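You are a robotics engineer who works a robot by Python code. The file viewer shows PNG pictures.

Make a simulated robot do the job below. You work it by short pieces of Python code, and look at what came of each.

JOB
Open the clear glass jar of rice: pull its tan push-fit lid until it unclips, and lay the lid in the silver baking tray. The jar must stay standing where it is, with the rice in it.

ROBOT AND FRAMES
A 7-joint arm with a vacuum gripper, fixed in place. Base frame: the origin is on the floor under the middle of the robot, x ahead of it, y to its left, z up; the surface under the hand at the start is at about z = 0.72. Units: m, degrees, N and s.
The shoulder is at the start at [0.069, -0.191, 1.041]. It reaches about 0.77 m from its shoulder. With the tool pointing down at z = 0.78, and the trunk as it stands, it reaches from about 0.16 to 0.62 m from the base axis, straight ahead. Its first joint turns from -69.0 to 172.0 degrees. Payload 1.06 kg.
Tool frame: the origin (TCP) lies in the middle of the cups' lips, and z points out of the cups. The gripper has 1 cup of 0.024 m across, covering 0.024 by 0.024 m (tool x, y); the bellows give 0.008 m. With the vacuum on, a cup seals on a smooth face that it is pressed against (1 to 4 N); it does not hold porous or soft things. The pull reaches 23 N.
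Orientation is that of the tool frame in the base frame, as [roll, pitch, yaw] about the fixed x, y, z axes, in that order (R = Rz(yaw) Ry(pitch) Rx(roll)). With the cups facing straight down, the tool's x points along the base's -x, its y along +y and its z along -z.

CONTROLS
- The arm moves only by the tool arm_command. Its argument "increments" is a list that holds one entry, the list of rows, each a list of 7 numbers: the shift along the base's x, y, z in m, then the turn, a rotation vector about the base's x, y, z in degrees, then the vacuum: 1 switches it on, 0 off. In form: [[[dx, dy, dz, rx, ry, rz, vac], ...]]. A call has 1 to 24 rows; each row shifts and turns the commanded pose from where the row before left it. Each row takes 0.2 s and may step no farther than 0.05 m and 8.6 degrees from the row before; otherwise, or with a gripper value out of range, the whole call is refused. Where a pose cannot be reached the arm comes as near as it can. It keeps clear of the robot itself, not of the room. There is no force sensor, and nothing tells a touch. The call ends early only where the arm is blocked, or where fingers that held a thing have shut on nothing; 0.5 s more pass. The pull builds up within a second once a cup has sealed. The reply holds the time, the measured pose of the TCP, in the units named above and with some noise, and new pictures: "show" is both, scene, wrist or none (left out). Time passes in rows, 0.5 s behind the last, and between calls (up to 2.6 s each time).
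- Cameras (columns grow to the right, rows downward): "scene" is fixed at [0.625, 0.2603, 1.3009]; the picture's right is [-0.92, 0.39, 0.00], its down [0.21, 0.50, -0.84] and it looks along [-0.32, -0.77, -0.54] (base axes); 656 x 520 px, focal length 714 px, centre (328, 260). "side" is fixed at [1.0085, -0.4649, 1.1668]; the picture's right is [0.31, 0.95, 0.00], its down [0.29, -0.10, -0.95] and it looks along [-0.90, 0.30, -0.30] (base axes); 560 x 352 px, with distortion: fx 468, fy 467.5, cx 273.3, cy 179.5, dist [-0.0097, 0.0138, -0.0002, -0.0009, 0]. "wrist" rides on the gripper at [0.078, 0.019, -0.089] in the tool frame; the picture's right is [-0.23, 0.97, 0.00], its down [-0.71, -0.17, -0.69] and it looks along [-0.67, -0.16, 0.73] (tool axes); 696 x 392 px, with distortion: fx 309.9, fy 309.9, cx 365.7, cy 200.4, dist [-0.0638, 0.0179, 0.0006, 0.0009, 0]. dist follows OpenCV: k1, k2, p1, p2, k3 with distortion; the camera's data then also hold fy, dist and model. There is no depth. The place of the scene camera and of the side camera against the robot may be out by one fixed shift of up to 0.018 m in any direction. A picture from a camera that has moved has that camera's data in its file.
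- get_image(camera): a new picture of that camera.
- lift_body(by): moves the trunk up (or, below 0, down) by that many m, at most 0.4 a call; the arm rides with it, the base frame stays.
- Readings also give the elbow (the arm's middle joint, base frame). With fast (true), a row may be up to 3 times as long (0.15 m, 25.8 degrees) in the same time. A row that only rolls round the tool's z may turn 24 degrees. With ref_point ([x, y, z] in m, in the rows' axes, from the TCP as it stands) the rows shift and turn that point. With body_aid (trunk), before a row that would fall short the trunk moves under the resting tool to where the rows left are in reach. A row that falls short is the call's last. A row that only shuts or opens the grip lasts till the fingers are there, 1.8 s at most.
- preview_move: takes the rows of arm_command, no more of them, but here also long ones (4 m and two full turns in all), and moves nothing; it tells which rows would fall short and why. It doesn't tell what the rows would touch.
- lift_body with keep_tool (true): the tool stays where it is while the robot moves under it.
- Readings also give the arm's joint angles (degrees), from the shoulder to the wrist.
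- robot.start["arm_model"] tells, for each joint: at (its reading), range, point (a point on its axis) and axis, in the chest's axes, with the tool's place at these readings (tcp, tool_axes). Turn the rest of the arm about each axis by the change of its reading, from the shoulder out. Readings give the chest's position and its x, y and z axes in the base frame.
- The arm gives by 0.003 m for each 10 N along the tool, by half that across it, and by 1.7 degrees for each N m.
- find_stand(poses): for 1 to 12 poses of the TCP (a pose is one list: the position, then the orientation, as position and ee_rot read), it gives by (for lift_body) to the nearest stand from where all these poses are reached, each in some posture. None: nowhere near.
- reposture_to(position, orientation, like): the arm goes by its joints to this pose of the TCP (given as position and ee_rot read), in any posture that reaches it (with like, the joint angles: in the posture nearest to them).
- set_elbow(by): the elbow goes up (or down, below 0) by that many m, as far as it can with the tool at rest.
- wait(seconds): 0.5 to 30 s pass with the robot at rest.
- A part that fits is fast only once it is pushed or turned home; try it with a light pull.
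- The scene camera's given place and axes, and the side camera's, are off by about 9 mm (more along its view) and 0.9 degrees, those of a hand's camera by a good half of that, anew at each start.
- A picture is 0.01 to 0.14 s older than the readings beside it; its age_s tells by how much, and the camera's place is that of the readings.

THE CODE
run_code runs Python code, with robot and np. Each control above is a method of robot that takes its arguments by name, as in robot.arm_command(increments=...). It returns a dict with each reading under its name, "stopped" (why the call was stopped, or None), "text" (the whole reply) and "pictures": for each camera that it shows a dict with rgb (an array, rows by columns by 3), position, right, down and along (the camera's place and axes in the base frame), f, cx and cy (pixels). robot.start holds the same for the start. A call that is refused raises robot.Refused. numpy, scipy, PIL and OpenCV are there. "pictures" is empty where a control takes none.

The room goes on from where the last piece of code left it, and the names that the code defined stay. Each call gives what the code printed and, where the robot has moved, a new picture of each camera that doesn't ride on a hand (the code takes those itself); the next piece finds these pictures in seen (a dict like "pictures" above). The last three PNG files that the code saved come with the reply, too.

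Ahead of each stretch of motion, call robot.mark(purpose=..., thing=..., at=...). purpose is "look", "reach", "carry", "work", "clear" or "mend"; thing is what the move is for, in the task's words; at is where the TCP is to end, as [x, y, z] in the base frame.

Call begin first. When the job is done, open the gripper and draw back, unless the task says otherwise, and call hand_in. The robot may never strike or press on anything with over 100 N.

Request:
begin()

```text
The code runs in /workdir/runs/start0.
t: 0.0
position: [0.444, -0.0848, 1.0589]
ee_rot: [-179.9, 0.1, 180.0]
joint angles: [136.3, 28.9, -74.6, 82.0, -78.6, 114.2, -122.6]
elbow: [0.333, -0.3137, 1.1237]
trunk travel left (down, up): [-0.336, 0.156]
chest position: [0.0526, 0.0004, 1.0513]
chest axes: [[0.8601, 0.0002, -0.5102], [-0.0002, 1.0, 0.0], [0.5102, 0.0001, 0.8601]]
at 0 s; pictures: scene, side
```

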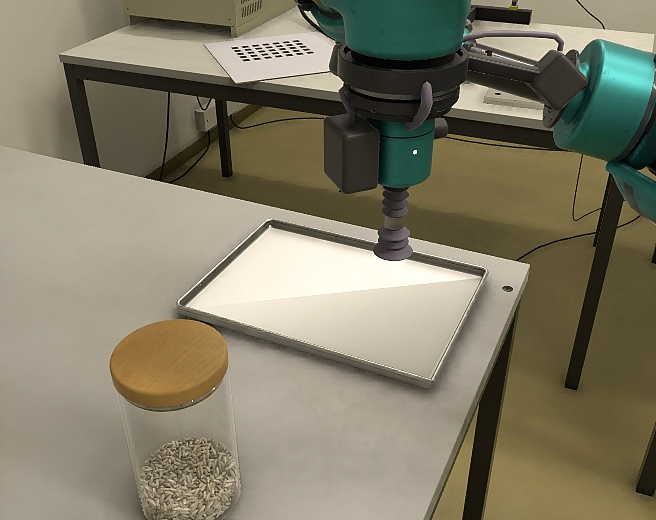

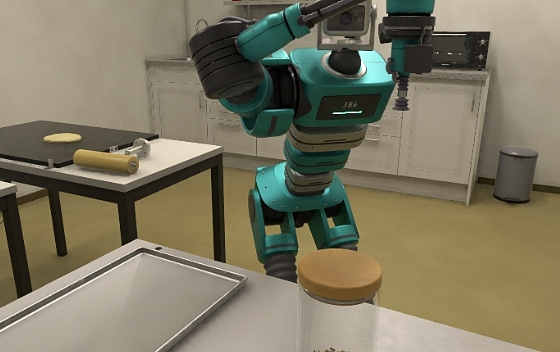

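```python
from PIL import Image
import cv2
s=robot.start
for k,v in s.items():
    if k!='pictures': print(k,v)
for c,p in s['pictures'].items():
    print(c,{k:v for k,v in p.items() if k!='rgb'})
w=robot.get_image(camera='wrist')
print(w['text'])
p=w['pictures']['wrist']; print({k:v for k,v in p.items() if k!='rgb'})
W0=p
def sv(im,name,scale=2,crop=None):
    a=Image.fromarray(np.asarray(im).astype(np.uint8))
    if crop: a=a.crop(crop)
    a.resize((int(a.width*scale),int(a.height*scale)),Image.LANCZOS).save(name)
sv(p['rgb'],'w0.png',2)
sv(s['pictures']['scene']['rgb'],'sc0.png',2)
sv(s['pictures']['side']['rgb'],'si0.png',2)
```

```text
stopped None
text t: 0.0
position: [0.444, -0.0848, 1.0589]
ee_rot: [-179.9, 0.1, 180.0]
joint angles: [136.3, 28.9, -74.6, 82.0, -78.6, 114.2, -122.6]
elbow: [0.333, -0.3137, 1.1237]
trunk travel left (down, up): [-0.336, 0.156]
chest position: [0.0526, 0.0004, 1.0513]
chest axes: [[0.8601, 0.0002, -0.5102], [-0.0002, 1.0, 0.0], [0.5102, 0.0001, 0.8601]]
t 0.0
position [0.444, -0.0848, 1.0589]
ee_rot [-179.9, 0.1, 180.0]
joint angles [136.3, 28.9, -74.6, 82.0, -78.6, 114.2, -122.6]
elbow [0.333, -0.3137, 1.1237]
trunk travel left (down, up) [-0.336, 0.156]
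chest position [0.0526, 0.0004, 1.0513]
chest axes [[0.8601, 0.0002, -0.5102], [-0.0002, 1.0, 0.0], [0.5102, 0.0001, 0.8601]]
arm_model {'at': [136.3, 28.9, -74.6, 82.04, -78.59, 114.21, -122.55], 'range': [[-66.0, 170.0], [-23.0, 147.0], [-147.0, 147.0], [2.0, 144.0], [-164.0, 164.0], [-115.0, 115.0], [-172.0, 172.0]], 'point': [[0.02, -0.1244, 0.0], [0.02, -0.1914, 0.0], [0.0747, -0.2352, 0.0573], [0.2061, -0.313, 0.2058], [0.2418, -0.2616, 0.2755], [0.2389, -0.0841, 0.3641], [0.267, -0.0841, 0.3168]], 'axis': [[0.0, -1.0, 0.0], [0.723, 0.0, -0.6908], [0.6048, -0.4834, 0.6329], [-0.7857, -0.2324, 0.5732], [0.2125, 0.7689, 0.603], [-0.7249, 0.5379, -0.4304], [0.5105, 0.0, -0.8599]], 'slides': [False, False, False, False, False, False, False], 'tcp': [0.3324, -0.0841, 0.2068], 'tool_axes': [[-0.8599, -0.0002, -0.5105], [-0.0002, 1.0, -0.0001], [0.5105, 0.0, -0.8599]]}
scene {'position': array([0.625 , 0.2603, 1.3009]), 'right': array([-0.9221,  0.387 ,  0.    ]), 'down': array([ 0.2108,  0.5023, -0.8386]), 'along': array([-0.3246, -0.7733, -0.5447]), 'f': 714.3, 'cx': 328.0, 'cy': 260.0, 'age_s': 0.025}
wrist {'position': array([ 0.3647, -0.0647,  1.1497]), 'right': array([2.349e-01, 9.720e-01, 2.000e-04]), 'down': array([ 0.7091, -0.1715,  0.684 ]), 'along': array([ 0.6648, -0.1605, -0.7295]), 'f': 309.9, 'cx': 365.7, 'cy': 200.4, 'fy': 309.9, 'dist': array([-0.0638,  0.0179,  0.0006,  0.0009,  0.    ]), 'model': 'radial', 'age_s': 0.036}
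side {'position': array([ 1.0085, -0.4649,  1.1668]), 'right': array([0.3136, 0.9496, 0.    ]), 'down': array([ 0.2884, -0.0952, -0.9528]), 'along': array([-0.9047,  0.2988, -0.3037]), 'f': 468.0, 'cx': 273.3, 'cy': 179.5, 'fy': 467.5, 'dist': array([-0.0097,  0.0138, -0.0002, -0.0009,  0.    ]), 'model': 'radial', 'age_s': 0.036}
taken
{'position': array([ 0.3647, -0.0647,  1.1497]), 'right': array([2.349e-01, 9.720e-01, 2.000e-04]), 'down': array([ 0.7091, -0.1715,  0.684 ]), 'along': array([ 0.6648, -0.1605, -0.7295]), 'f': 309.9, 'cx': 365.7, 'cy': 200.4, 'fy': 309.9, 'dist': array([-0.0638,  0.0179,  0.0006,  0.0009,  0.    ]), 'model': 'radial', 'age_s': 0.036}
at 0 s; pictures: w0.png, sc0.png, si0.png
```

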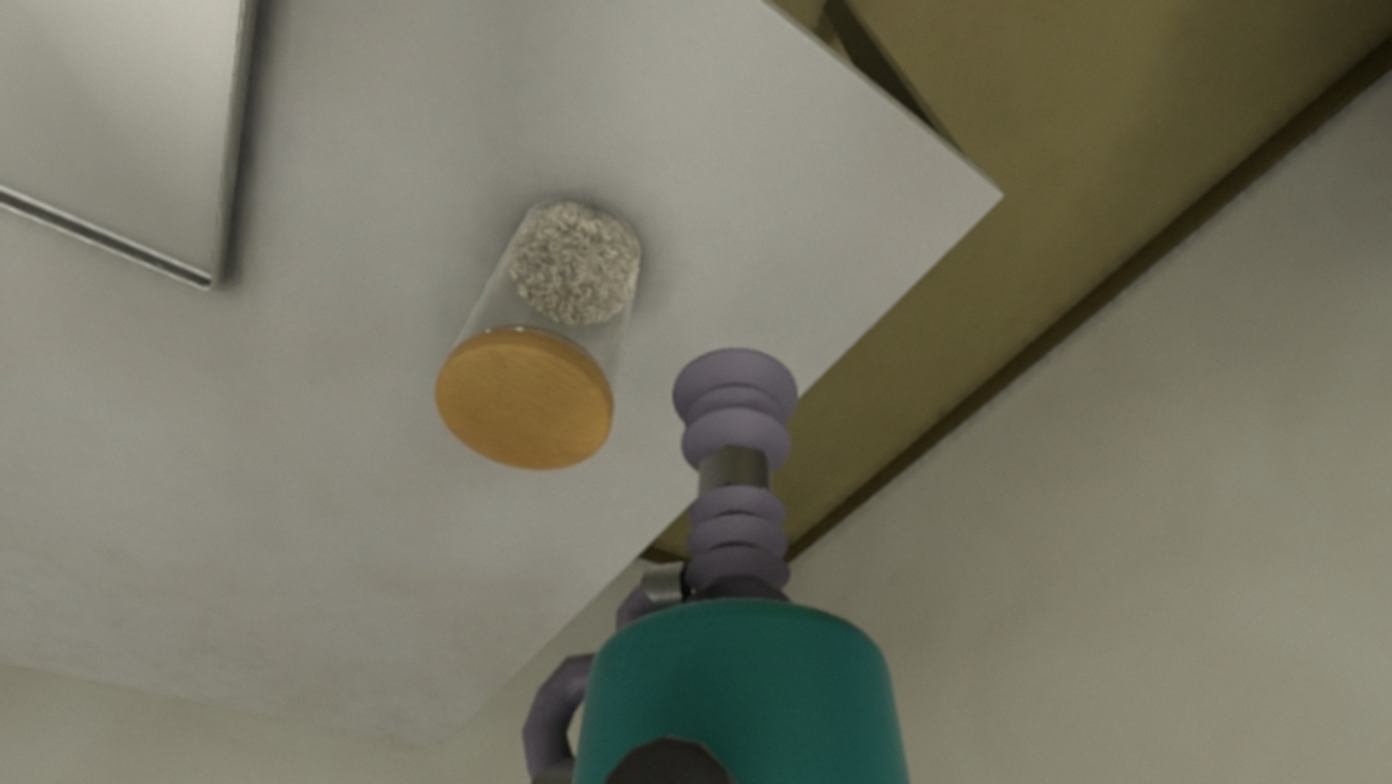

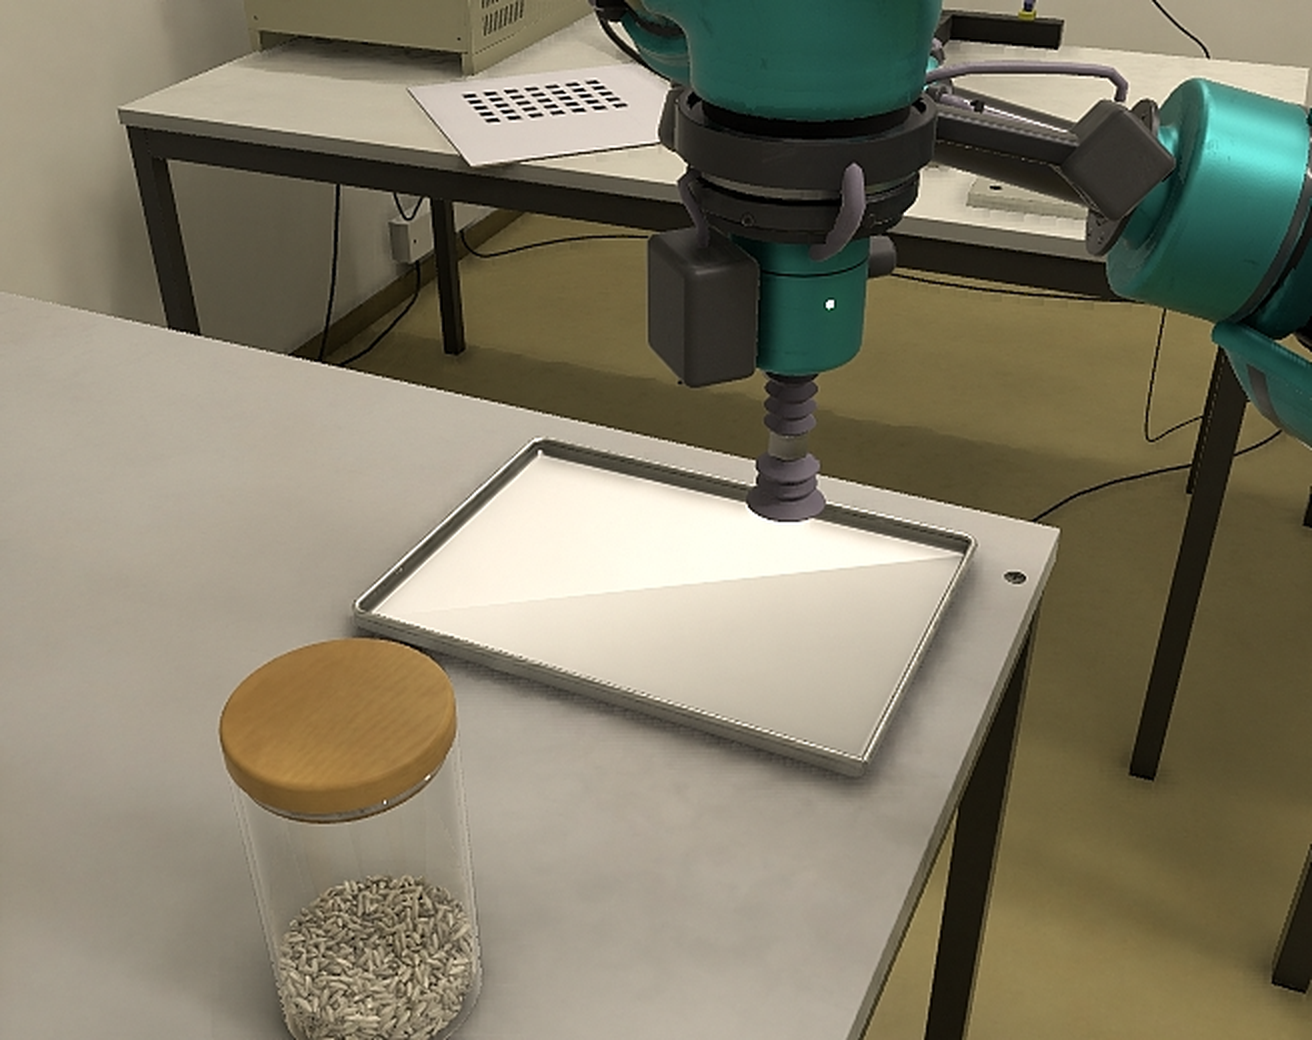

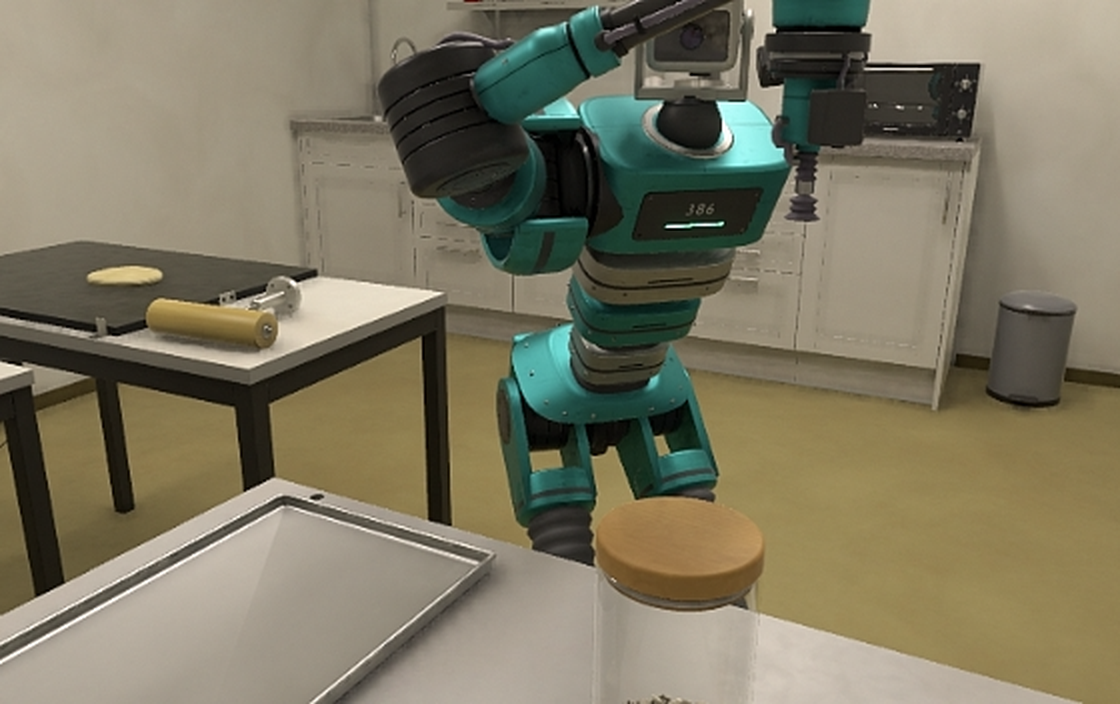

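```python
SC=s['pictures']['scene']; SI=s['pictures']['side']
def K(p): return np.array([[p['f'],0,p['cx']],[0,p.get('fy',p['f']),p['cy']],[0,0,1.]])
def D(p): return np.array(p.get('dist',np.zeros(5)),float)
def Rm(p): return np.array([p['right'],p['down'],p['along']],float)
def ray(p,uv):
    n=cv2.undistortPoints(np.array(uv,float).reshape(-1,1,2),K(p),D(p)).reshape(-1,2)
    d=np.c_[n,np.ones(len(n))]@Rm(p)
    return d/np.linalg.norm(d,axis=1)[:,None]
def proj(p,X):
    X=np.atleast_2d(np.array(X,float))
    c=(X-p['position'])@Rm(p).T
    uv,_=cv2.projectPoints(c,np.zeros(3),np.zeros(3),K(p),D(p))
    return uv.reshape(-1,2)
def onz(p,uv,z):
    d=ray(p,uv); t=(z-p['position'][2])/d[:,2]
    return p['position']+d*t[:,None]
def tri(obs):
    A=np.zeros((3,3));b=np.zeros(3)
    for p,uv in obs:
        d=ray(p,uv)[0];M=np.eye(3)-np.outer(d,d);A+=M;b+=M@p['position']
    X=np.linalg.solve(A,b)
    return X,[ (proj(p,X)[0]-uv).round(1) for p,uv in obs]
tcp=np.array(s['position'])
print(proj(SC,tcp),proj(SI,tcp),proj(W0,tcp))
print(tri([(SC,(169,357)),(SI,(340,268)),(W0,(262,205))]))
print(tri([(SC,(169,357)),(SI,(340,268))]))
print(tri([(SC,(393,253)),(SI,(401,109))]))
sv(SC['rgb'],'a.png',6,(90,300,260,520))
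sv(SI['rgb'],'b.png',8,(280,235,400,352))
sv(W0['rgb'],'c.png',7,(200,90,340,250))
```

```text
[[380.07142064 246.63746821]] [[404.0901126  111.14406739]] [[363.3470792  194.24116186]]
(array([ 0.56842303, -0.23317792,  0.89836346]), [array([-1.1, -7.3]), array([3.2, 2.4]), array([ 0.6, -3.3])])
(array([ 0.56579439, -0.23232539,  0.89575531]), [array([ 2.5, -5.2]), array([2.7, 3.2])])
(array([ 0.43516394, -0.0820362 ,  1.05746552]), [array([ 1.2, -5.2]), array([1.2, 2.1])])
at 0 s; pictures: a.png, b.png, c.png
```

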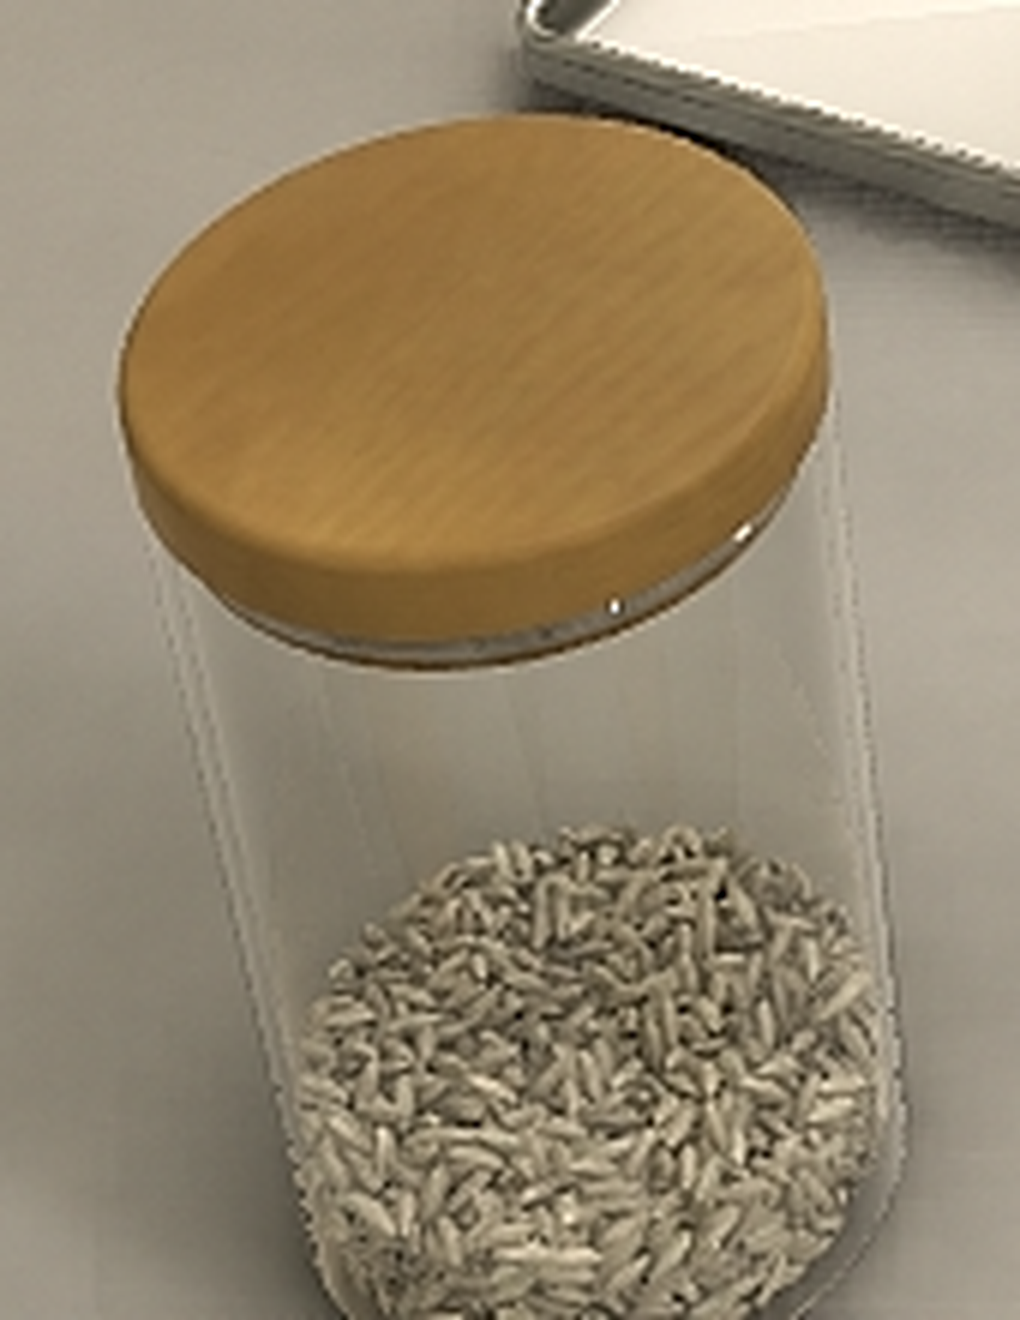

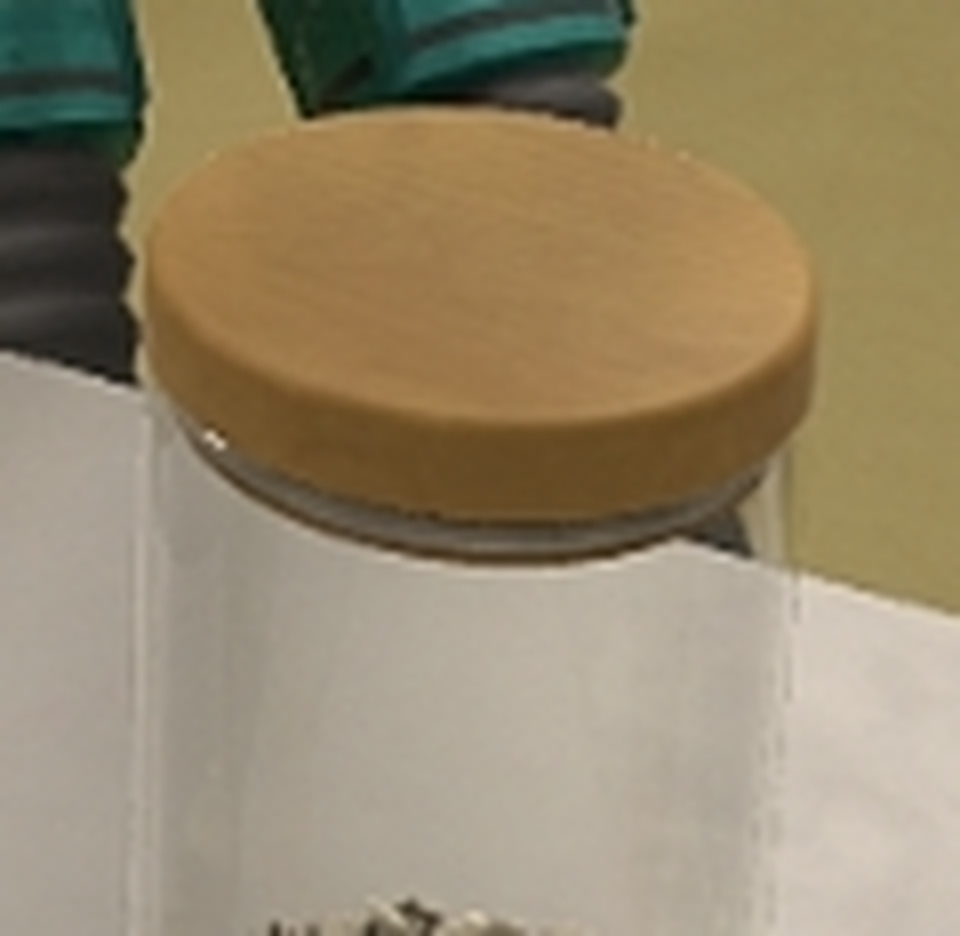

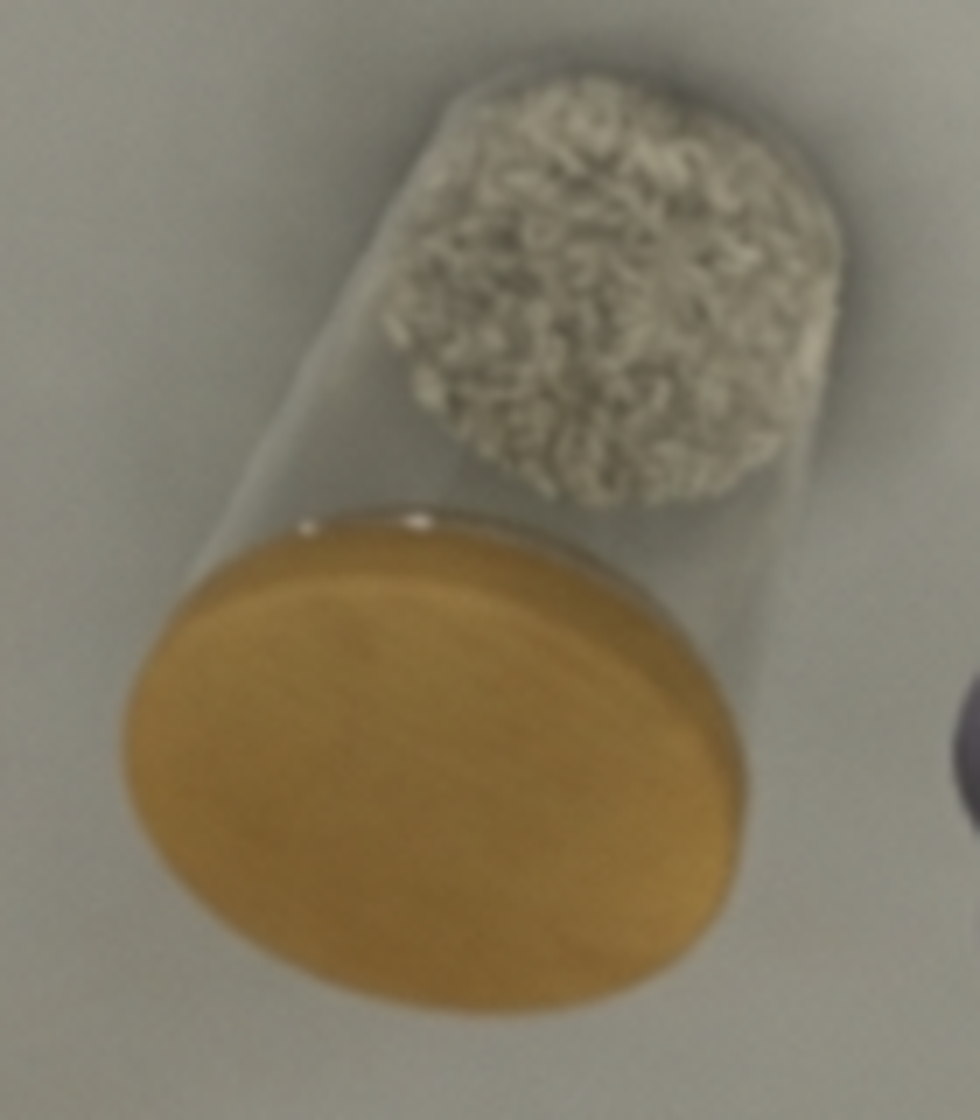

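```python
sv(SC['rgb'],'a.png',10,(350,170,440,275))
sv(SI['rgb'],'b.png',14,(370,50,440,120))
sv(W0['rgb'],'c.png',8,(310,160,430,310))
```

```text
at 0 s; pictures: a.png, b.png, c.png
```

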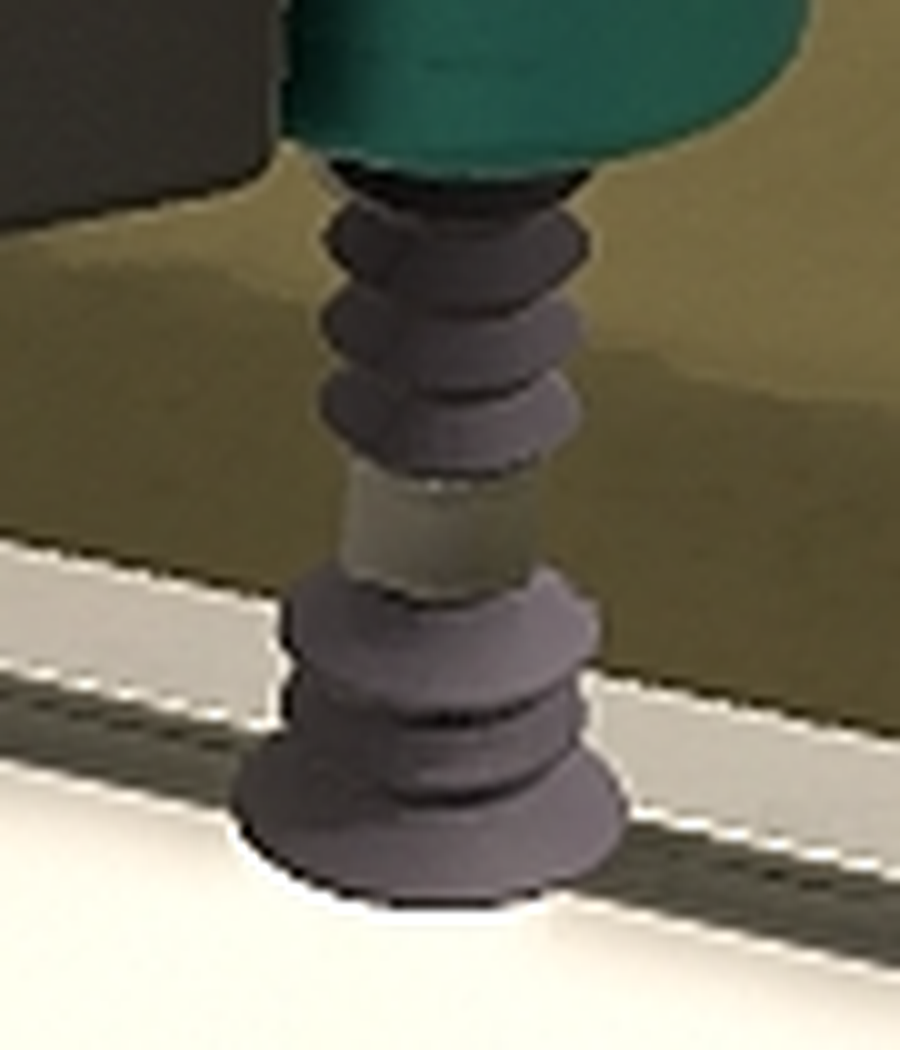

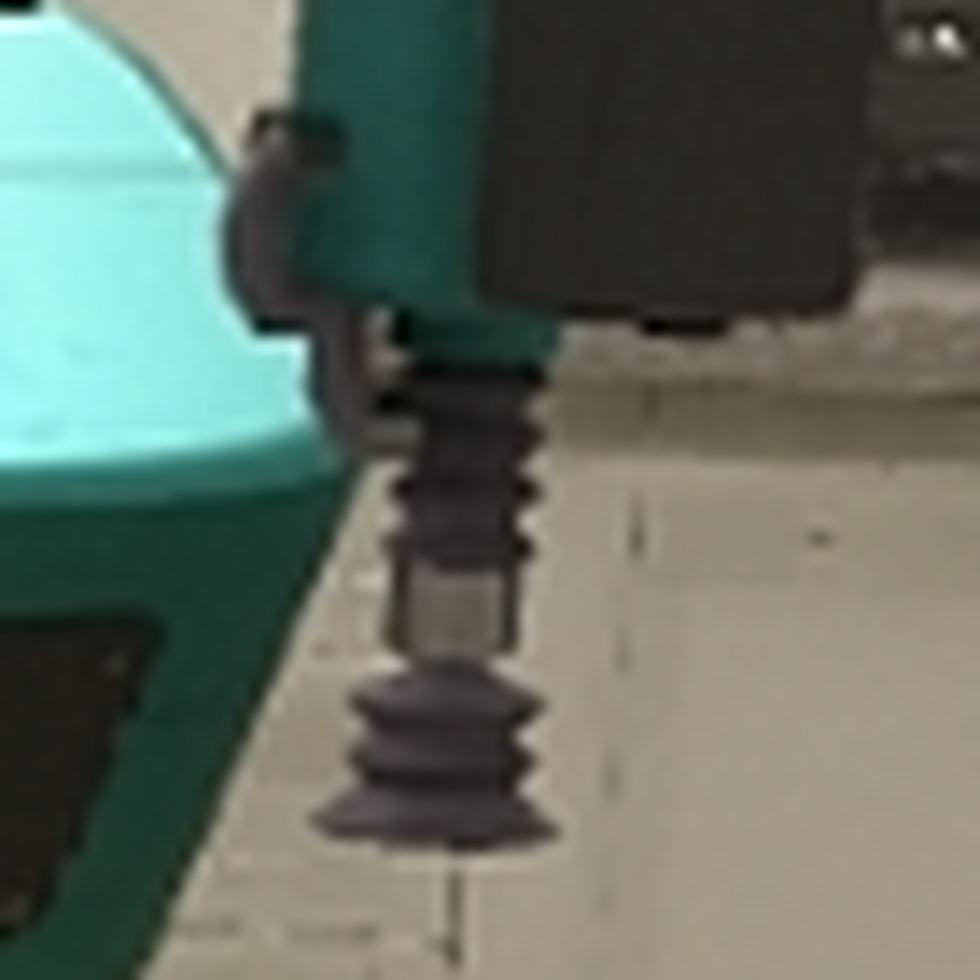

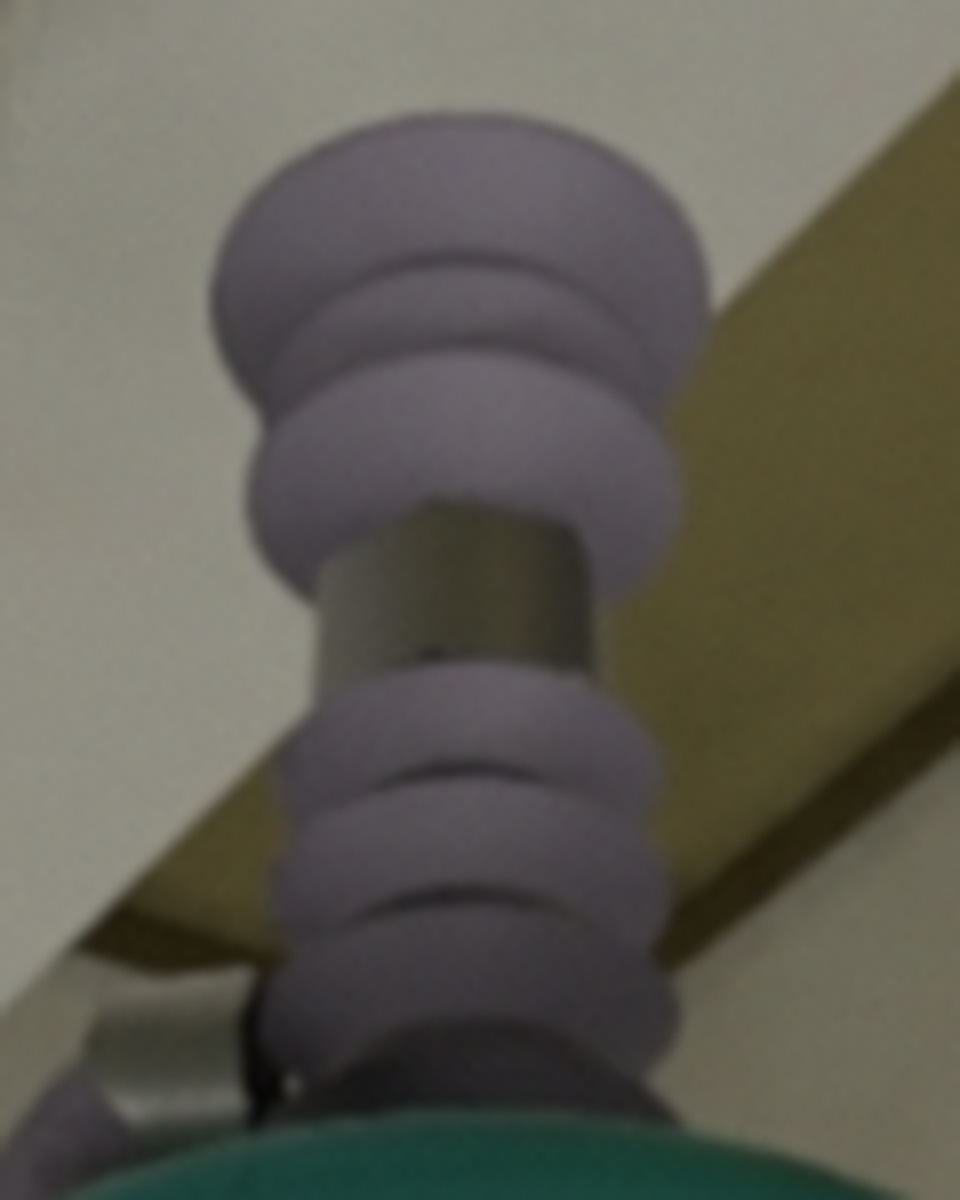

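```python
def mont(items,name,sc=10,h=20):
    ims=[]
    for im,(u,v) in items:
        a=Image.fromarray(np.asarray(im).astype(np.uint8)).crop((u-h,v-h,u+h,v+h)).resize((2*h*sc,2*h*sc),Image.BICUBIC)
        ims.append(np.array(a))
    while len(ims)%3: ims.append(np.zeros_like(ims[0]))
    Image.fromarray(np.vstack([np.hstack(ims[i:i+3]) for i in range(0,len(ims),3)])).save(name)
mont([(SC['rgb'],(180,303)),(SC['rgb'],(270,222)),(SC['rgb'],(485,272)),(SC['rgb'],(431,381)),(SC['rgb'],(518,277)),(W0['rgb'],(103,140)),(SI['rgb'],(147,248)),(SI['rgb'],(243,280)),(W0['rgb'],(500,98))],'a.png')
```

```text
at 0 s; pictures: a.png
```

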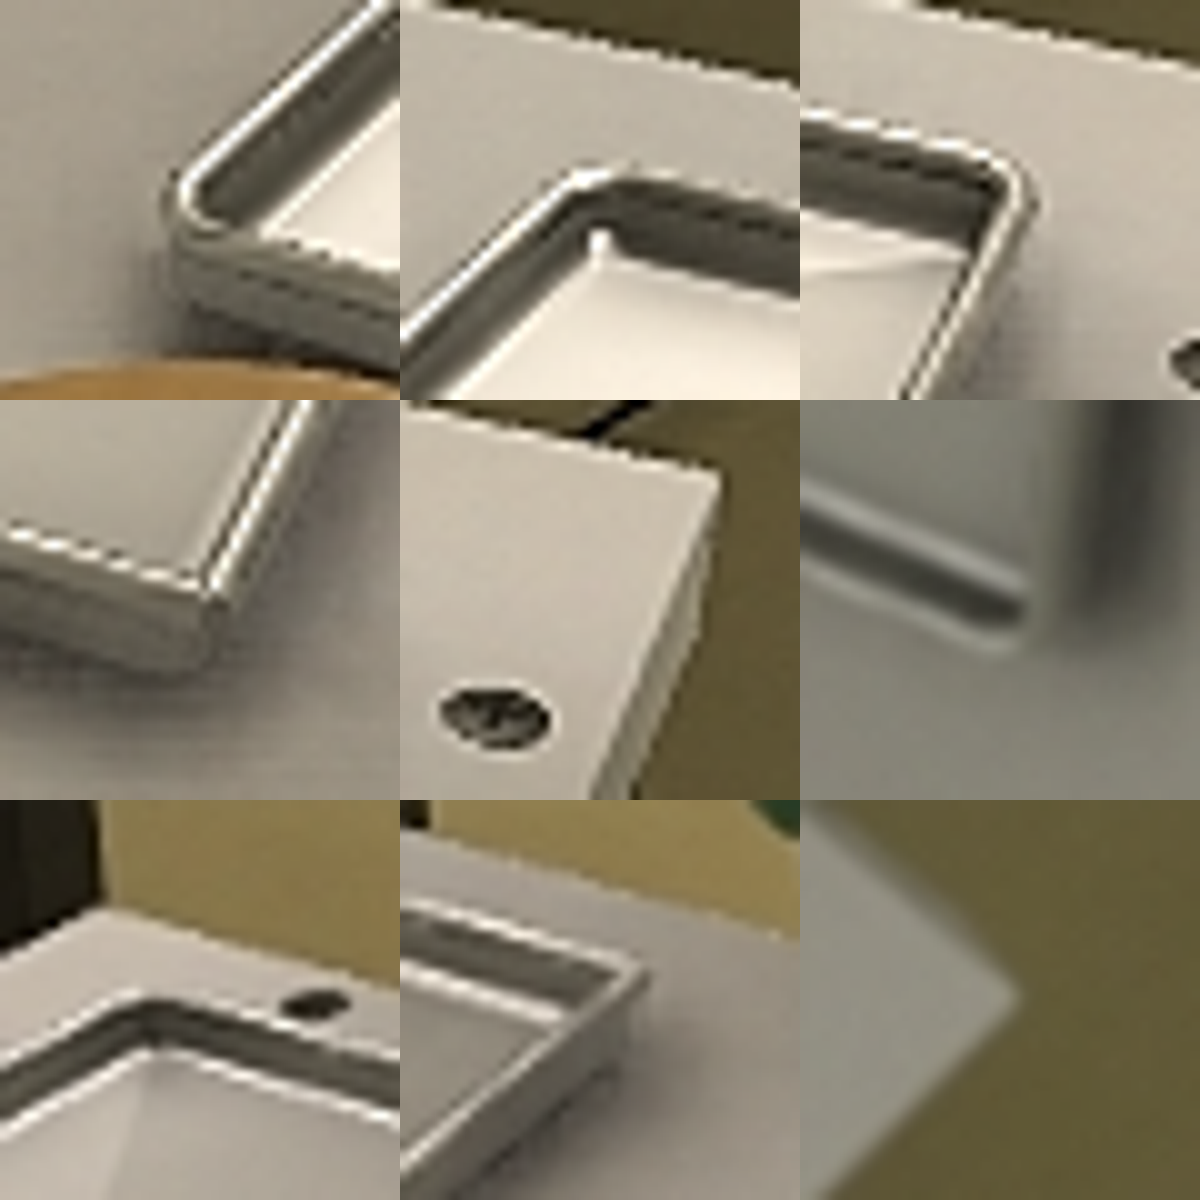

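```python
from scipy.optimize import least_squares
from scipy.spatial.transform import Rotation as Rot
from scipy.spatial import ConvexHull
def lidmask(im,box,side=False):
    im=np.asarray(im).astype(float)
    x0,y0,x1,y1=box
    c=cv2.resize(im[y0:y1,x0:x1],None,fx=4,fy=4,interpolation=cv2.INTER_CUBIC)
    c=cv2.GaussianBlur(c,(0,0),2)
    f=(c[...,0]-c[...,1])/(c.sum(2)/3+10)
    m=(f>0.16).astype(np.uint8)
    m=cv2.morphologyEx(m,cv2.MORPH_OPEN,cv2.getStructuringElement(cv2.MORPH_ELLIPSE,(25,25)))
    cs,_=cv2.findContours(m,cv2.RETR_EXTERNAL,cv2.CHAIN_APPROX_NONE)
    k=max(cs,key=cv2.contourArea).reshape(-1,2)
    return (k+0.5)/4+[x0,y0]
def draw(im,box,pts,name,sc=6):
    x0,y0,x1,y1=box
    a=np.array(Image.fromarray(np.asarray(im).astype(np.uint8)).crop(box).resize(((x1-x0)*sc,(y1-y0)*sc),Image.BICUBIC))
    for P,col in pts:
        for u,v in P: cv2.circle(a,(int((u-x0)*sc),int((v-y0)*sc)),1,col,-1)
    Image.fromarray(a).save(name)
bx=[(90,300,260,430),(280,235,400,320),(200,150,340,250)]
con=[lidmask(p['rgb'],b)[::12] for p,b in zip((SC,SI,W0),bx)]
def adj(p,d,r):
    q=dict(p);R=Rot.from_rotvec(r).as_matrix()
    q['position']=p['position']+d
    for k in('right','down','along'): q[k]=R@p[k]
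    return q
th=np.linspace(0,2*np.pi,120,endpoint=False)
def circ(x,y,z,r): return np.c_[x+r*np.cos(th),y+r*np.sin(th),np.full_like(th,z)]
def lidpts(L):
    x,y,z,r,h=L
    return np.vstack([circ(x,y,z,r-0.002),circ(x,y,z-0.0006,r-0.0006),circ(x,y,z-0.002,r),circ(x,y,z-h,r)])
def sd(p,X,c):
    H=ConvexHull(proj(p,X)); return (c@H.equations[:,:2].T+H.equations[:,2]).max(1)
pts={'A':[(0,(178,304.5)),(2,(105.5,143.5))],'B':[(0,(271,219))],'C':[(0,(487,269.5)),(1,(142,247))],'D':[(0,(431.5,380)),(1,(246.8,277.2))],'T':[(0,(530.3,264.5)),(1,(137.5,238.5))],'S':[(0,(507.7,288.8)),(1,(158.5,248.4))]}
def unpack(v):
    sh=v[0:3]
    cams=[adj(SC,sh+v[3:6],v[6:9]),adj(SI,sh+v[9:12],v[12:15]),adj(W0,v[15:18],v[18:21])]
    return cams,v[21:26],v[26],v[27],v[28:40].reshape(6,2)
def res(v):
    cams,L,zt,zr,P=unpack(v)
    r=[v[0:3]/0.008,v[3:6]/0.006,v[6:9]/0.009,v[9:12]/0.006,v[12:15]/0.009,v[15:18]/0.003,v[18:21]/0.005,[(zt-0.72)/0.006]]
    for c,uv in zip(cams,[(393,251),(401.1,109.3),(367.6,197)]): r.append((proj(c,tcp)[0]-uv)/1.0)
    for c,k in zip(cams,con): r.append(sd(c,lidpts(L),k)/1.5)
    for (n,o),xy in zip(pts.items(),P):
        X=[*xy,zr if n in 'ABCD' else zt]
        for i,uv in o: r.append((proj(cams[i],X)[0]-uv)/0.8)
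    return np.concatenate(r)
v0=np.r_[np.zeros(21),.57,-.233,.897,.05,.015,.72,.735,np.array([onz(SC,o[0][1],.73)[0,:2] for o in pts.values()]).ravel()]
f=least_squares(res,v0,loss='soft_l1',x_scale=0.01)
cams,L,zt,zr,P=unpack(f.x)
sig=np.sqrt(np.diag(np.linalg.inv(f.jac.T@f.jac)))
np.set_printoptions(precision=4,suppress=True)
print(f.cost,f.x[:21].reshape(-1,3),L,sig[21:28],zt,zr,P,sep='\n')
for p,c,b,k,n in zip((SC,SI,W0),cams,bx,con,'abc'):
    draw(p['rgb'],b,[(k,(255,0,0)),(proj(c,lidpts(L)),(0,255,255))],n+'.png')
```

```text
12.675242082419253
[[ 0.0015 -0.0064 -0.0025]
 [ 0.     -0.0029 -0.003 ]
 [-0.012  -0.0076 -0.0008]
 [ 0.0008 -0.0002  0.0014]
 [ 0.0016 -0.0035 -0.0105]
 [-0.0047 -0.0009  0.0025]
 [ 0.0007 -0.0039  0.0026]]
[ 0.5731 -0.2385  0.9019  0.0491  0.0159]
[0.0016 0.0017 0.0018 0.0005 0.0006 0.0041 0.0037]
0.7220166984606773
0.7378669520441401
[[ 0.5183 -0.5366]
 [ 0.3298 -0.706 ]
 [ 0.0976 -0.4432]
 [ 0.2845 -0.2731]
 [ 0.0171 -0.4486]
 [ 0.0835 -0.4097]]
at 0 s; pictures: a.png, b.png, c.png
```

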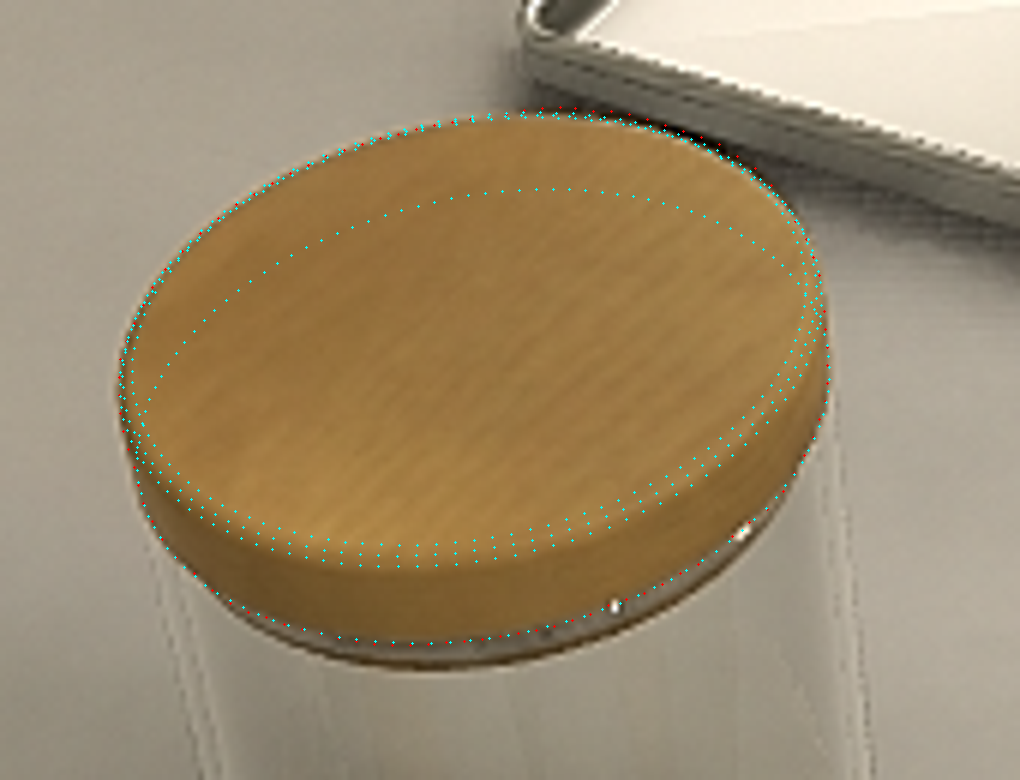

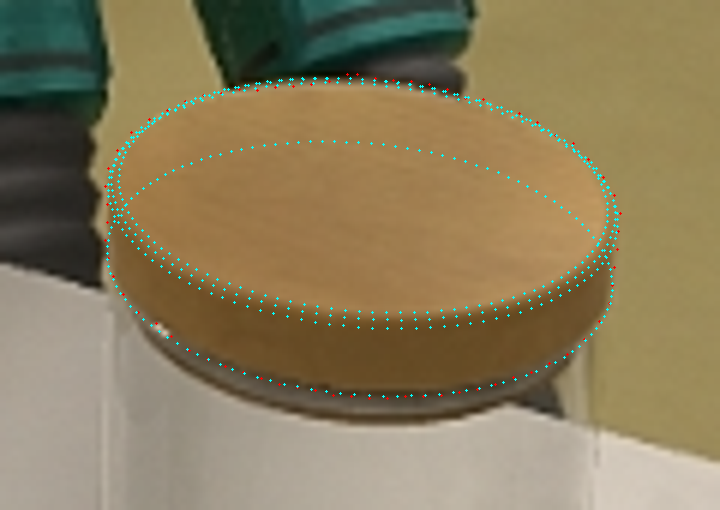

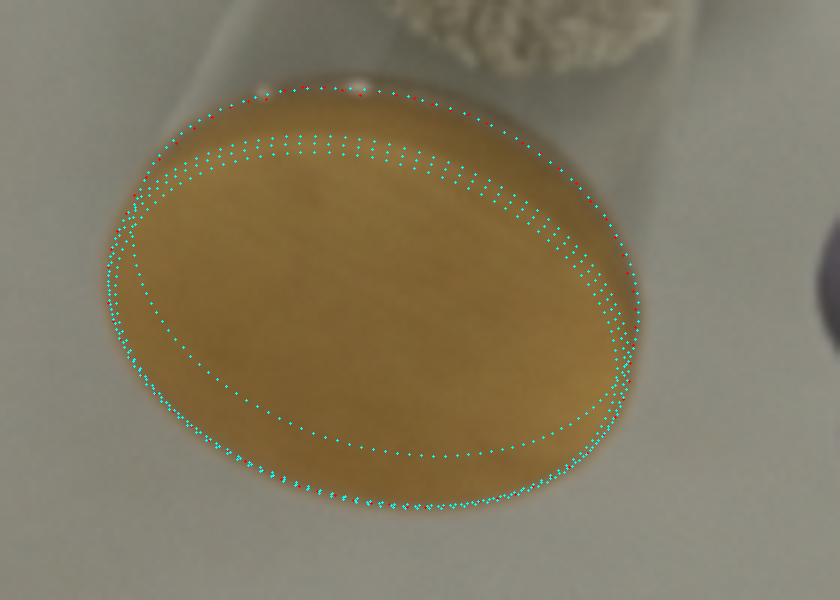

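```python
plug=[(0,np.array([(230,612),(300,648),(370,665),(440,670),(520,663),(600,640),(680,599),(740,552)])/6+[90,300]),(1,np.array([(200,458),(260,505),(340,540),(430,560),(520,566),(600,560),(680,537),(740,505)])/8+[280,235])]
g=least_squares(lambda v:np.concatenate([sd(cams[i],circ(L[0],L[1],L[2]-v[0],v[1]),k) for i,k in plug]),[.028,.044],x_scale=.01)
print(g.x,g.fun)
tray=P[:4].mean(0);print(tray)
way=[tcp,[L[0],L[1],.935],[L[0],L[1],.897],[L[0],L[1],.96],[.44,-.38,.93],[*tray,.80],[*tray,.748],[*tray,.88]]
rows=[[*(np.array(b)-a),0,0,0,0] for a,b in zip(way,way[1:])]
print(robot.preview_move(increments=[np.array(rows).tolist()])['text'])
print(robot.find_stand(poses=[[*map(float,x),180,0,180] for x in way])['text'])
```

```text
[0.0241 0.0455] [ 0.322   0.0148  0.0295  0.2038  0.4308  0.2294 -0.1988 -0.3938 -0.0975
  0.0163  0.0904  0.0109 -0.0576 -0.0631 -0.4011 -0.3666]
[ 0.3076 -0.4897]
would fall short: row 5, 6, 7 (row 5: joint 7 at its end (1 is at the shoulder); short by 0.12 m and 0.0 degrees; another posture of the arm reaches the last pose; with body_aid the robot looks for a place from which the rows are in reach)
by: 0.0
at 0 s; pictures: scene, side
```

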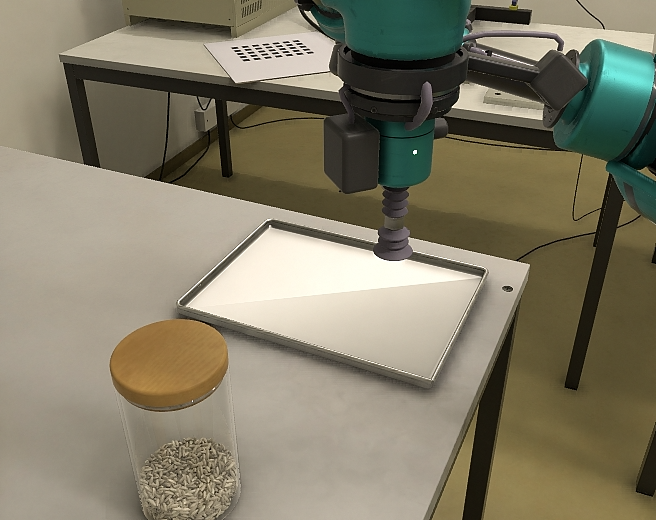

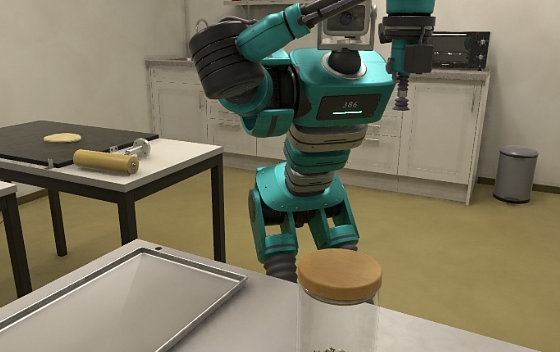

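```python
for yw in ([0,0,0,-25,-25,0,0],[-15,0,0,-25,-20,0,0],[-20,0,0,-25,-25,0,0]):
    rows=[[*(np.array(b)-a),0,0,y,0] for a,b,y in zip(way,way[1:],yw)]
    r=robot.preview_move(increments=[np.array(rows).tolist()])
    print(yw,r['text'],[k for k in r])
```

```text
[0, 0, 0, -25, -25, 0, 0] every row is in reach ['stopped', 'text', 'every row is in reach', 'pictures']
[-15, 0, 0, -25, -20, 0, 0] every row is in reach ['stopped', 'text', 'every row is in reach', 'pictures']
[-20, 0, 0, -25, -25, 0, 0] every row is in reach ['stopped', 'text', 'every row is in reach', 'pictures']
at 0 s; pictures: scene, side
```

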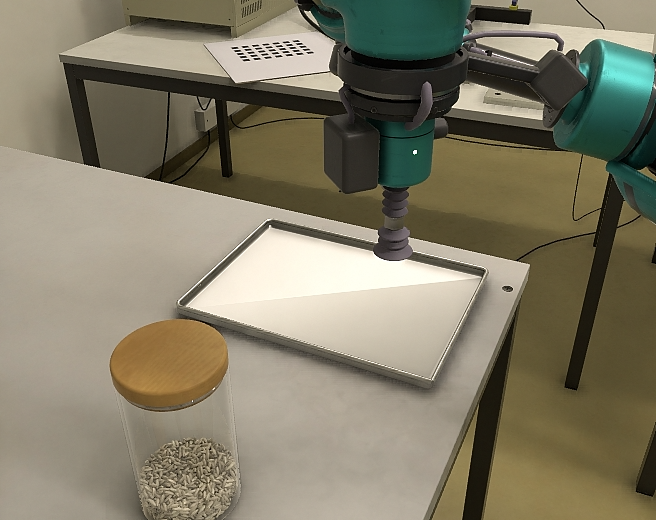

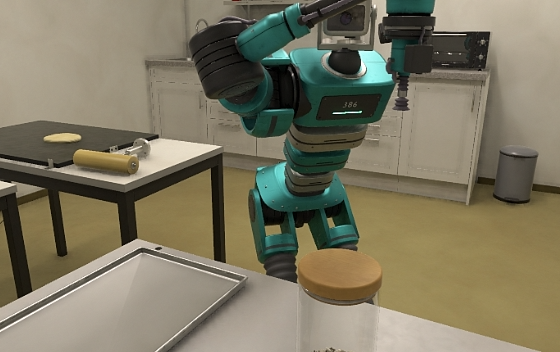

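```python
from math import comb
cmd=tcp.copy()
def bez(Ps,n,yaw=0,vac=0,ease=True):
    Ps=np.array(Ps,float);m=len(Ps)-1
    t=np.linspace(0,1,400)
    C=sum(comb(m,i)*((1-t)**(m-i)*t**i)[:,None]*Ps[i] for i in range(m+1))
    S=np.r_[0,np.cumsum(np.linalg.norm(np.diff(C,axis=0),axis=1))];S/=S[-1]
    u=np.linspace(0,1,n+1)
    if ease: u=u*u*(3-2*u)
    X=np.c_[[np.interp(u,S,C[:,k]) for k in range(3)]].T
    return [[*map(float,d),0.,0.,float(yaw*du),vac] for d,du in zip(np.diff(X,axis=0),np.diff(u))]
def go(rows,**k):
    global cmd
    r=robot.arm_command(increments=[rows],show='both',**k)
    cmd=cmd+np.array(rows)[:,:3].sum(0)
    print(r['text'],'\ncmd',cmd,'stopped',r['stopped'])
    return r
hov=np.array([L[0],L[1],.932])
rows=bez([cmd,hov+[0,0,.09],hov],10,yaw=-15)
print(np.linalg.norm(np.array(rows)[:,:3],axis=1))
pv=robot.preview_move(increments=[rows])['text'];print(pv)
if pv.startswith('every'):
    robot.mark(purpose='reach',thing='tan push-fit lid',at=[float(L[0]),float(L[1]),0.898])
    r1=go(rows)
    sv(r1['pictures']['wrist']['rgb'],'w1.png',2)
```

```text
[0.0072 0.0194 0.0286 0.0348 0.0378 0.0378 0.0347 0.0285 0.0194 0.0072]
every row is in reach
t: 2.5
position: [0.5724, -0.2401, 0.9335]
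ee_rot: [-179.8, 0.3, 165.1]
joint angles: [132.2, 38.3, -97.0, 57.2, -82.8, 94.9, -146.4]
elbow: [0.3181, -0.3579, 1.0908]
joints allow a turn about the tool's z of: [320.0, -20.0]
trunk travel left (down, up): [-0.336, 0.156]
chest position: [0.0524, 0.0004, 1.0517]
chest axes: [[0.8603, 0.0, -0.5097], [0.0, 1.0, 0.0], [0.5097, 0.0, 0.8603]] 
cmd [ 0.5731 -0.2385  0.932 ] stopped None
at 2 s; pictures: scene, side, w1.png
```

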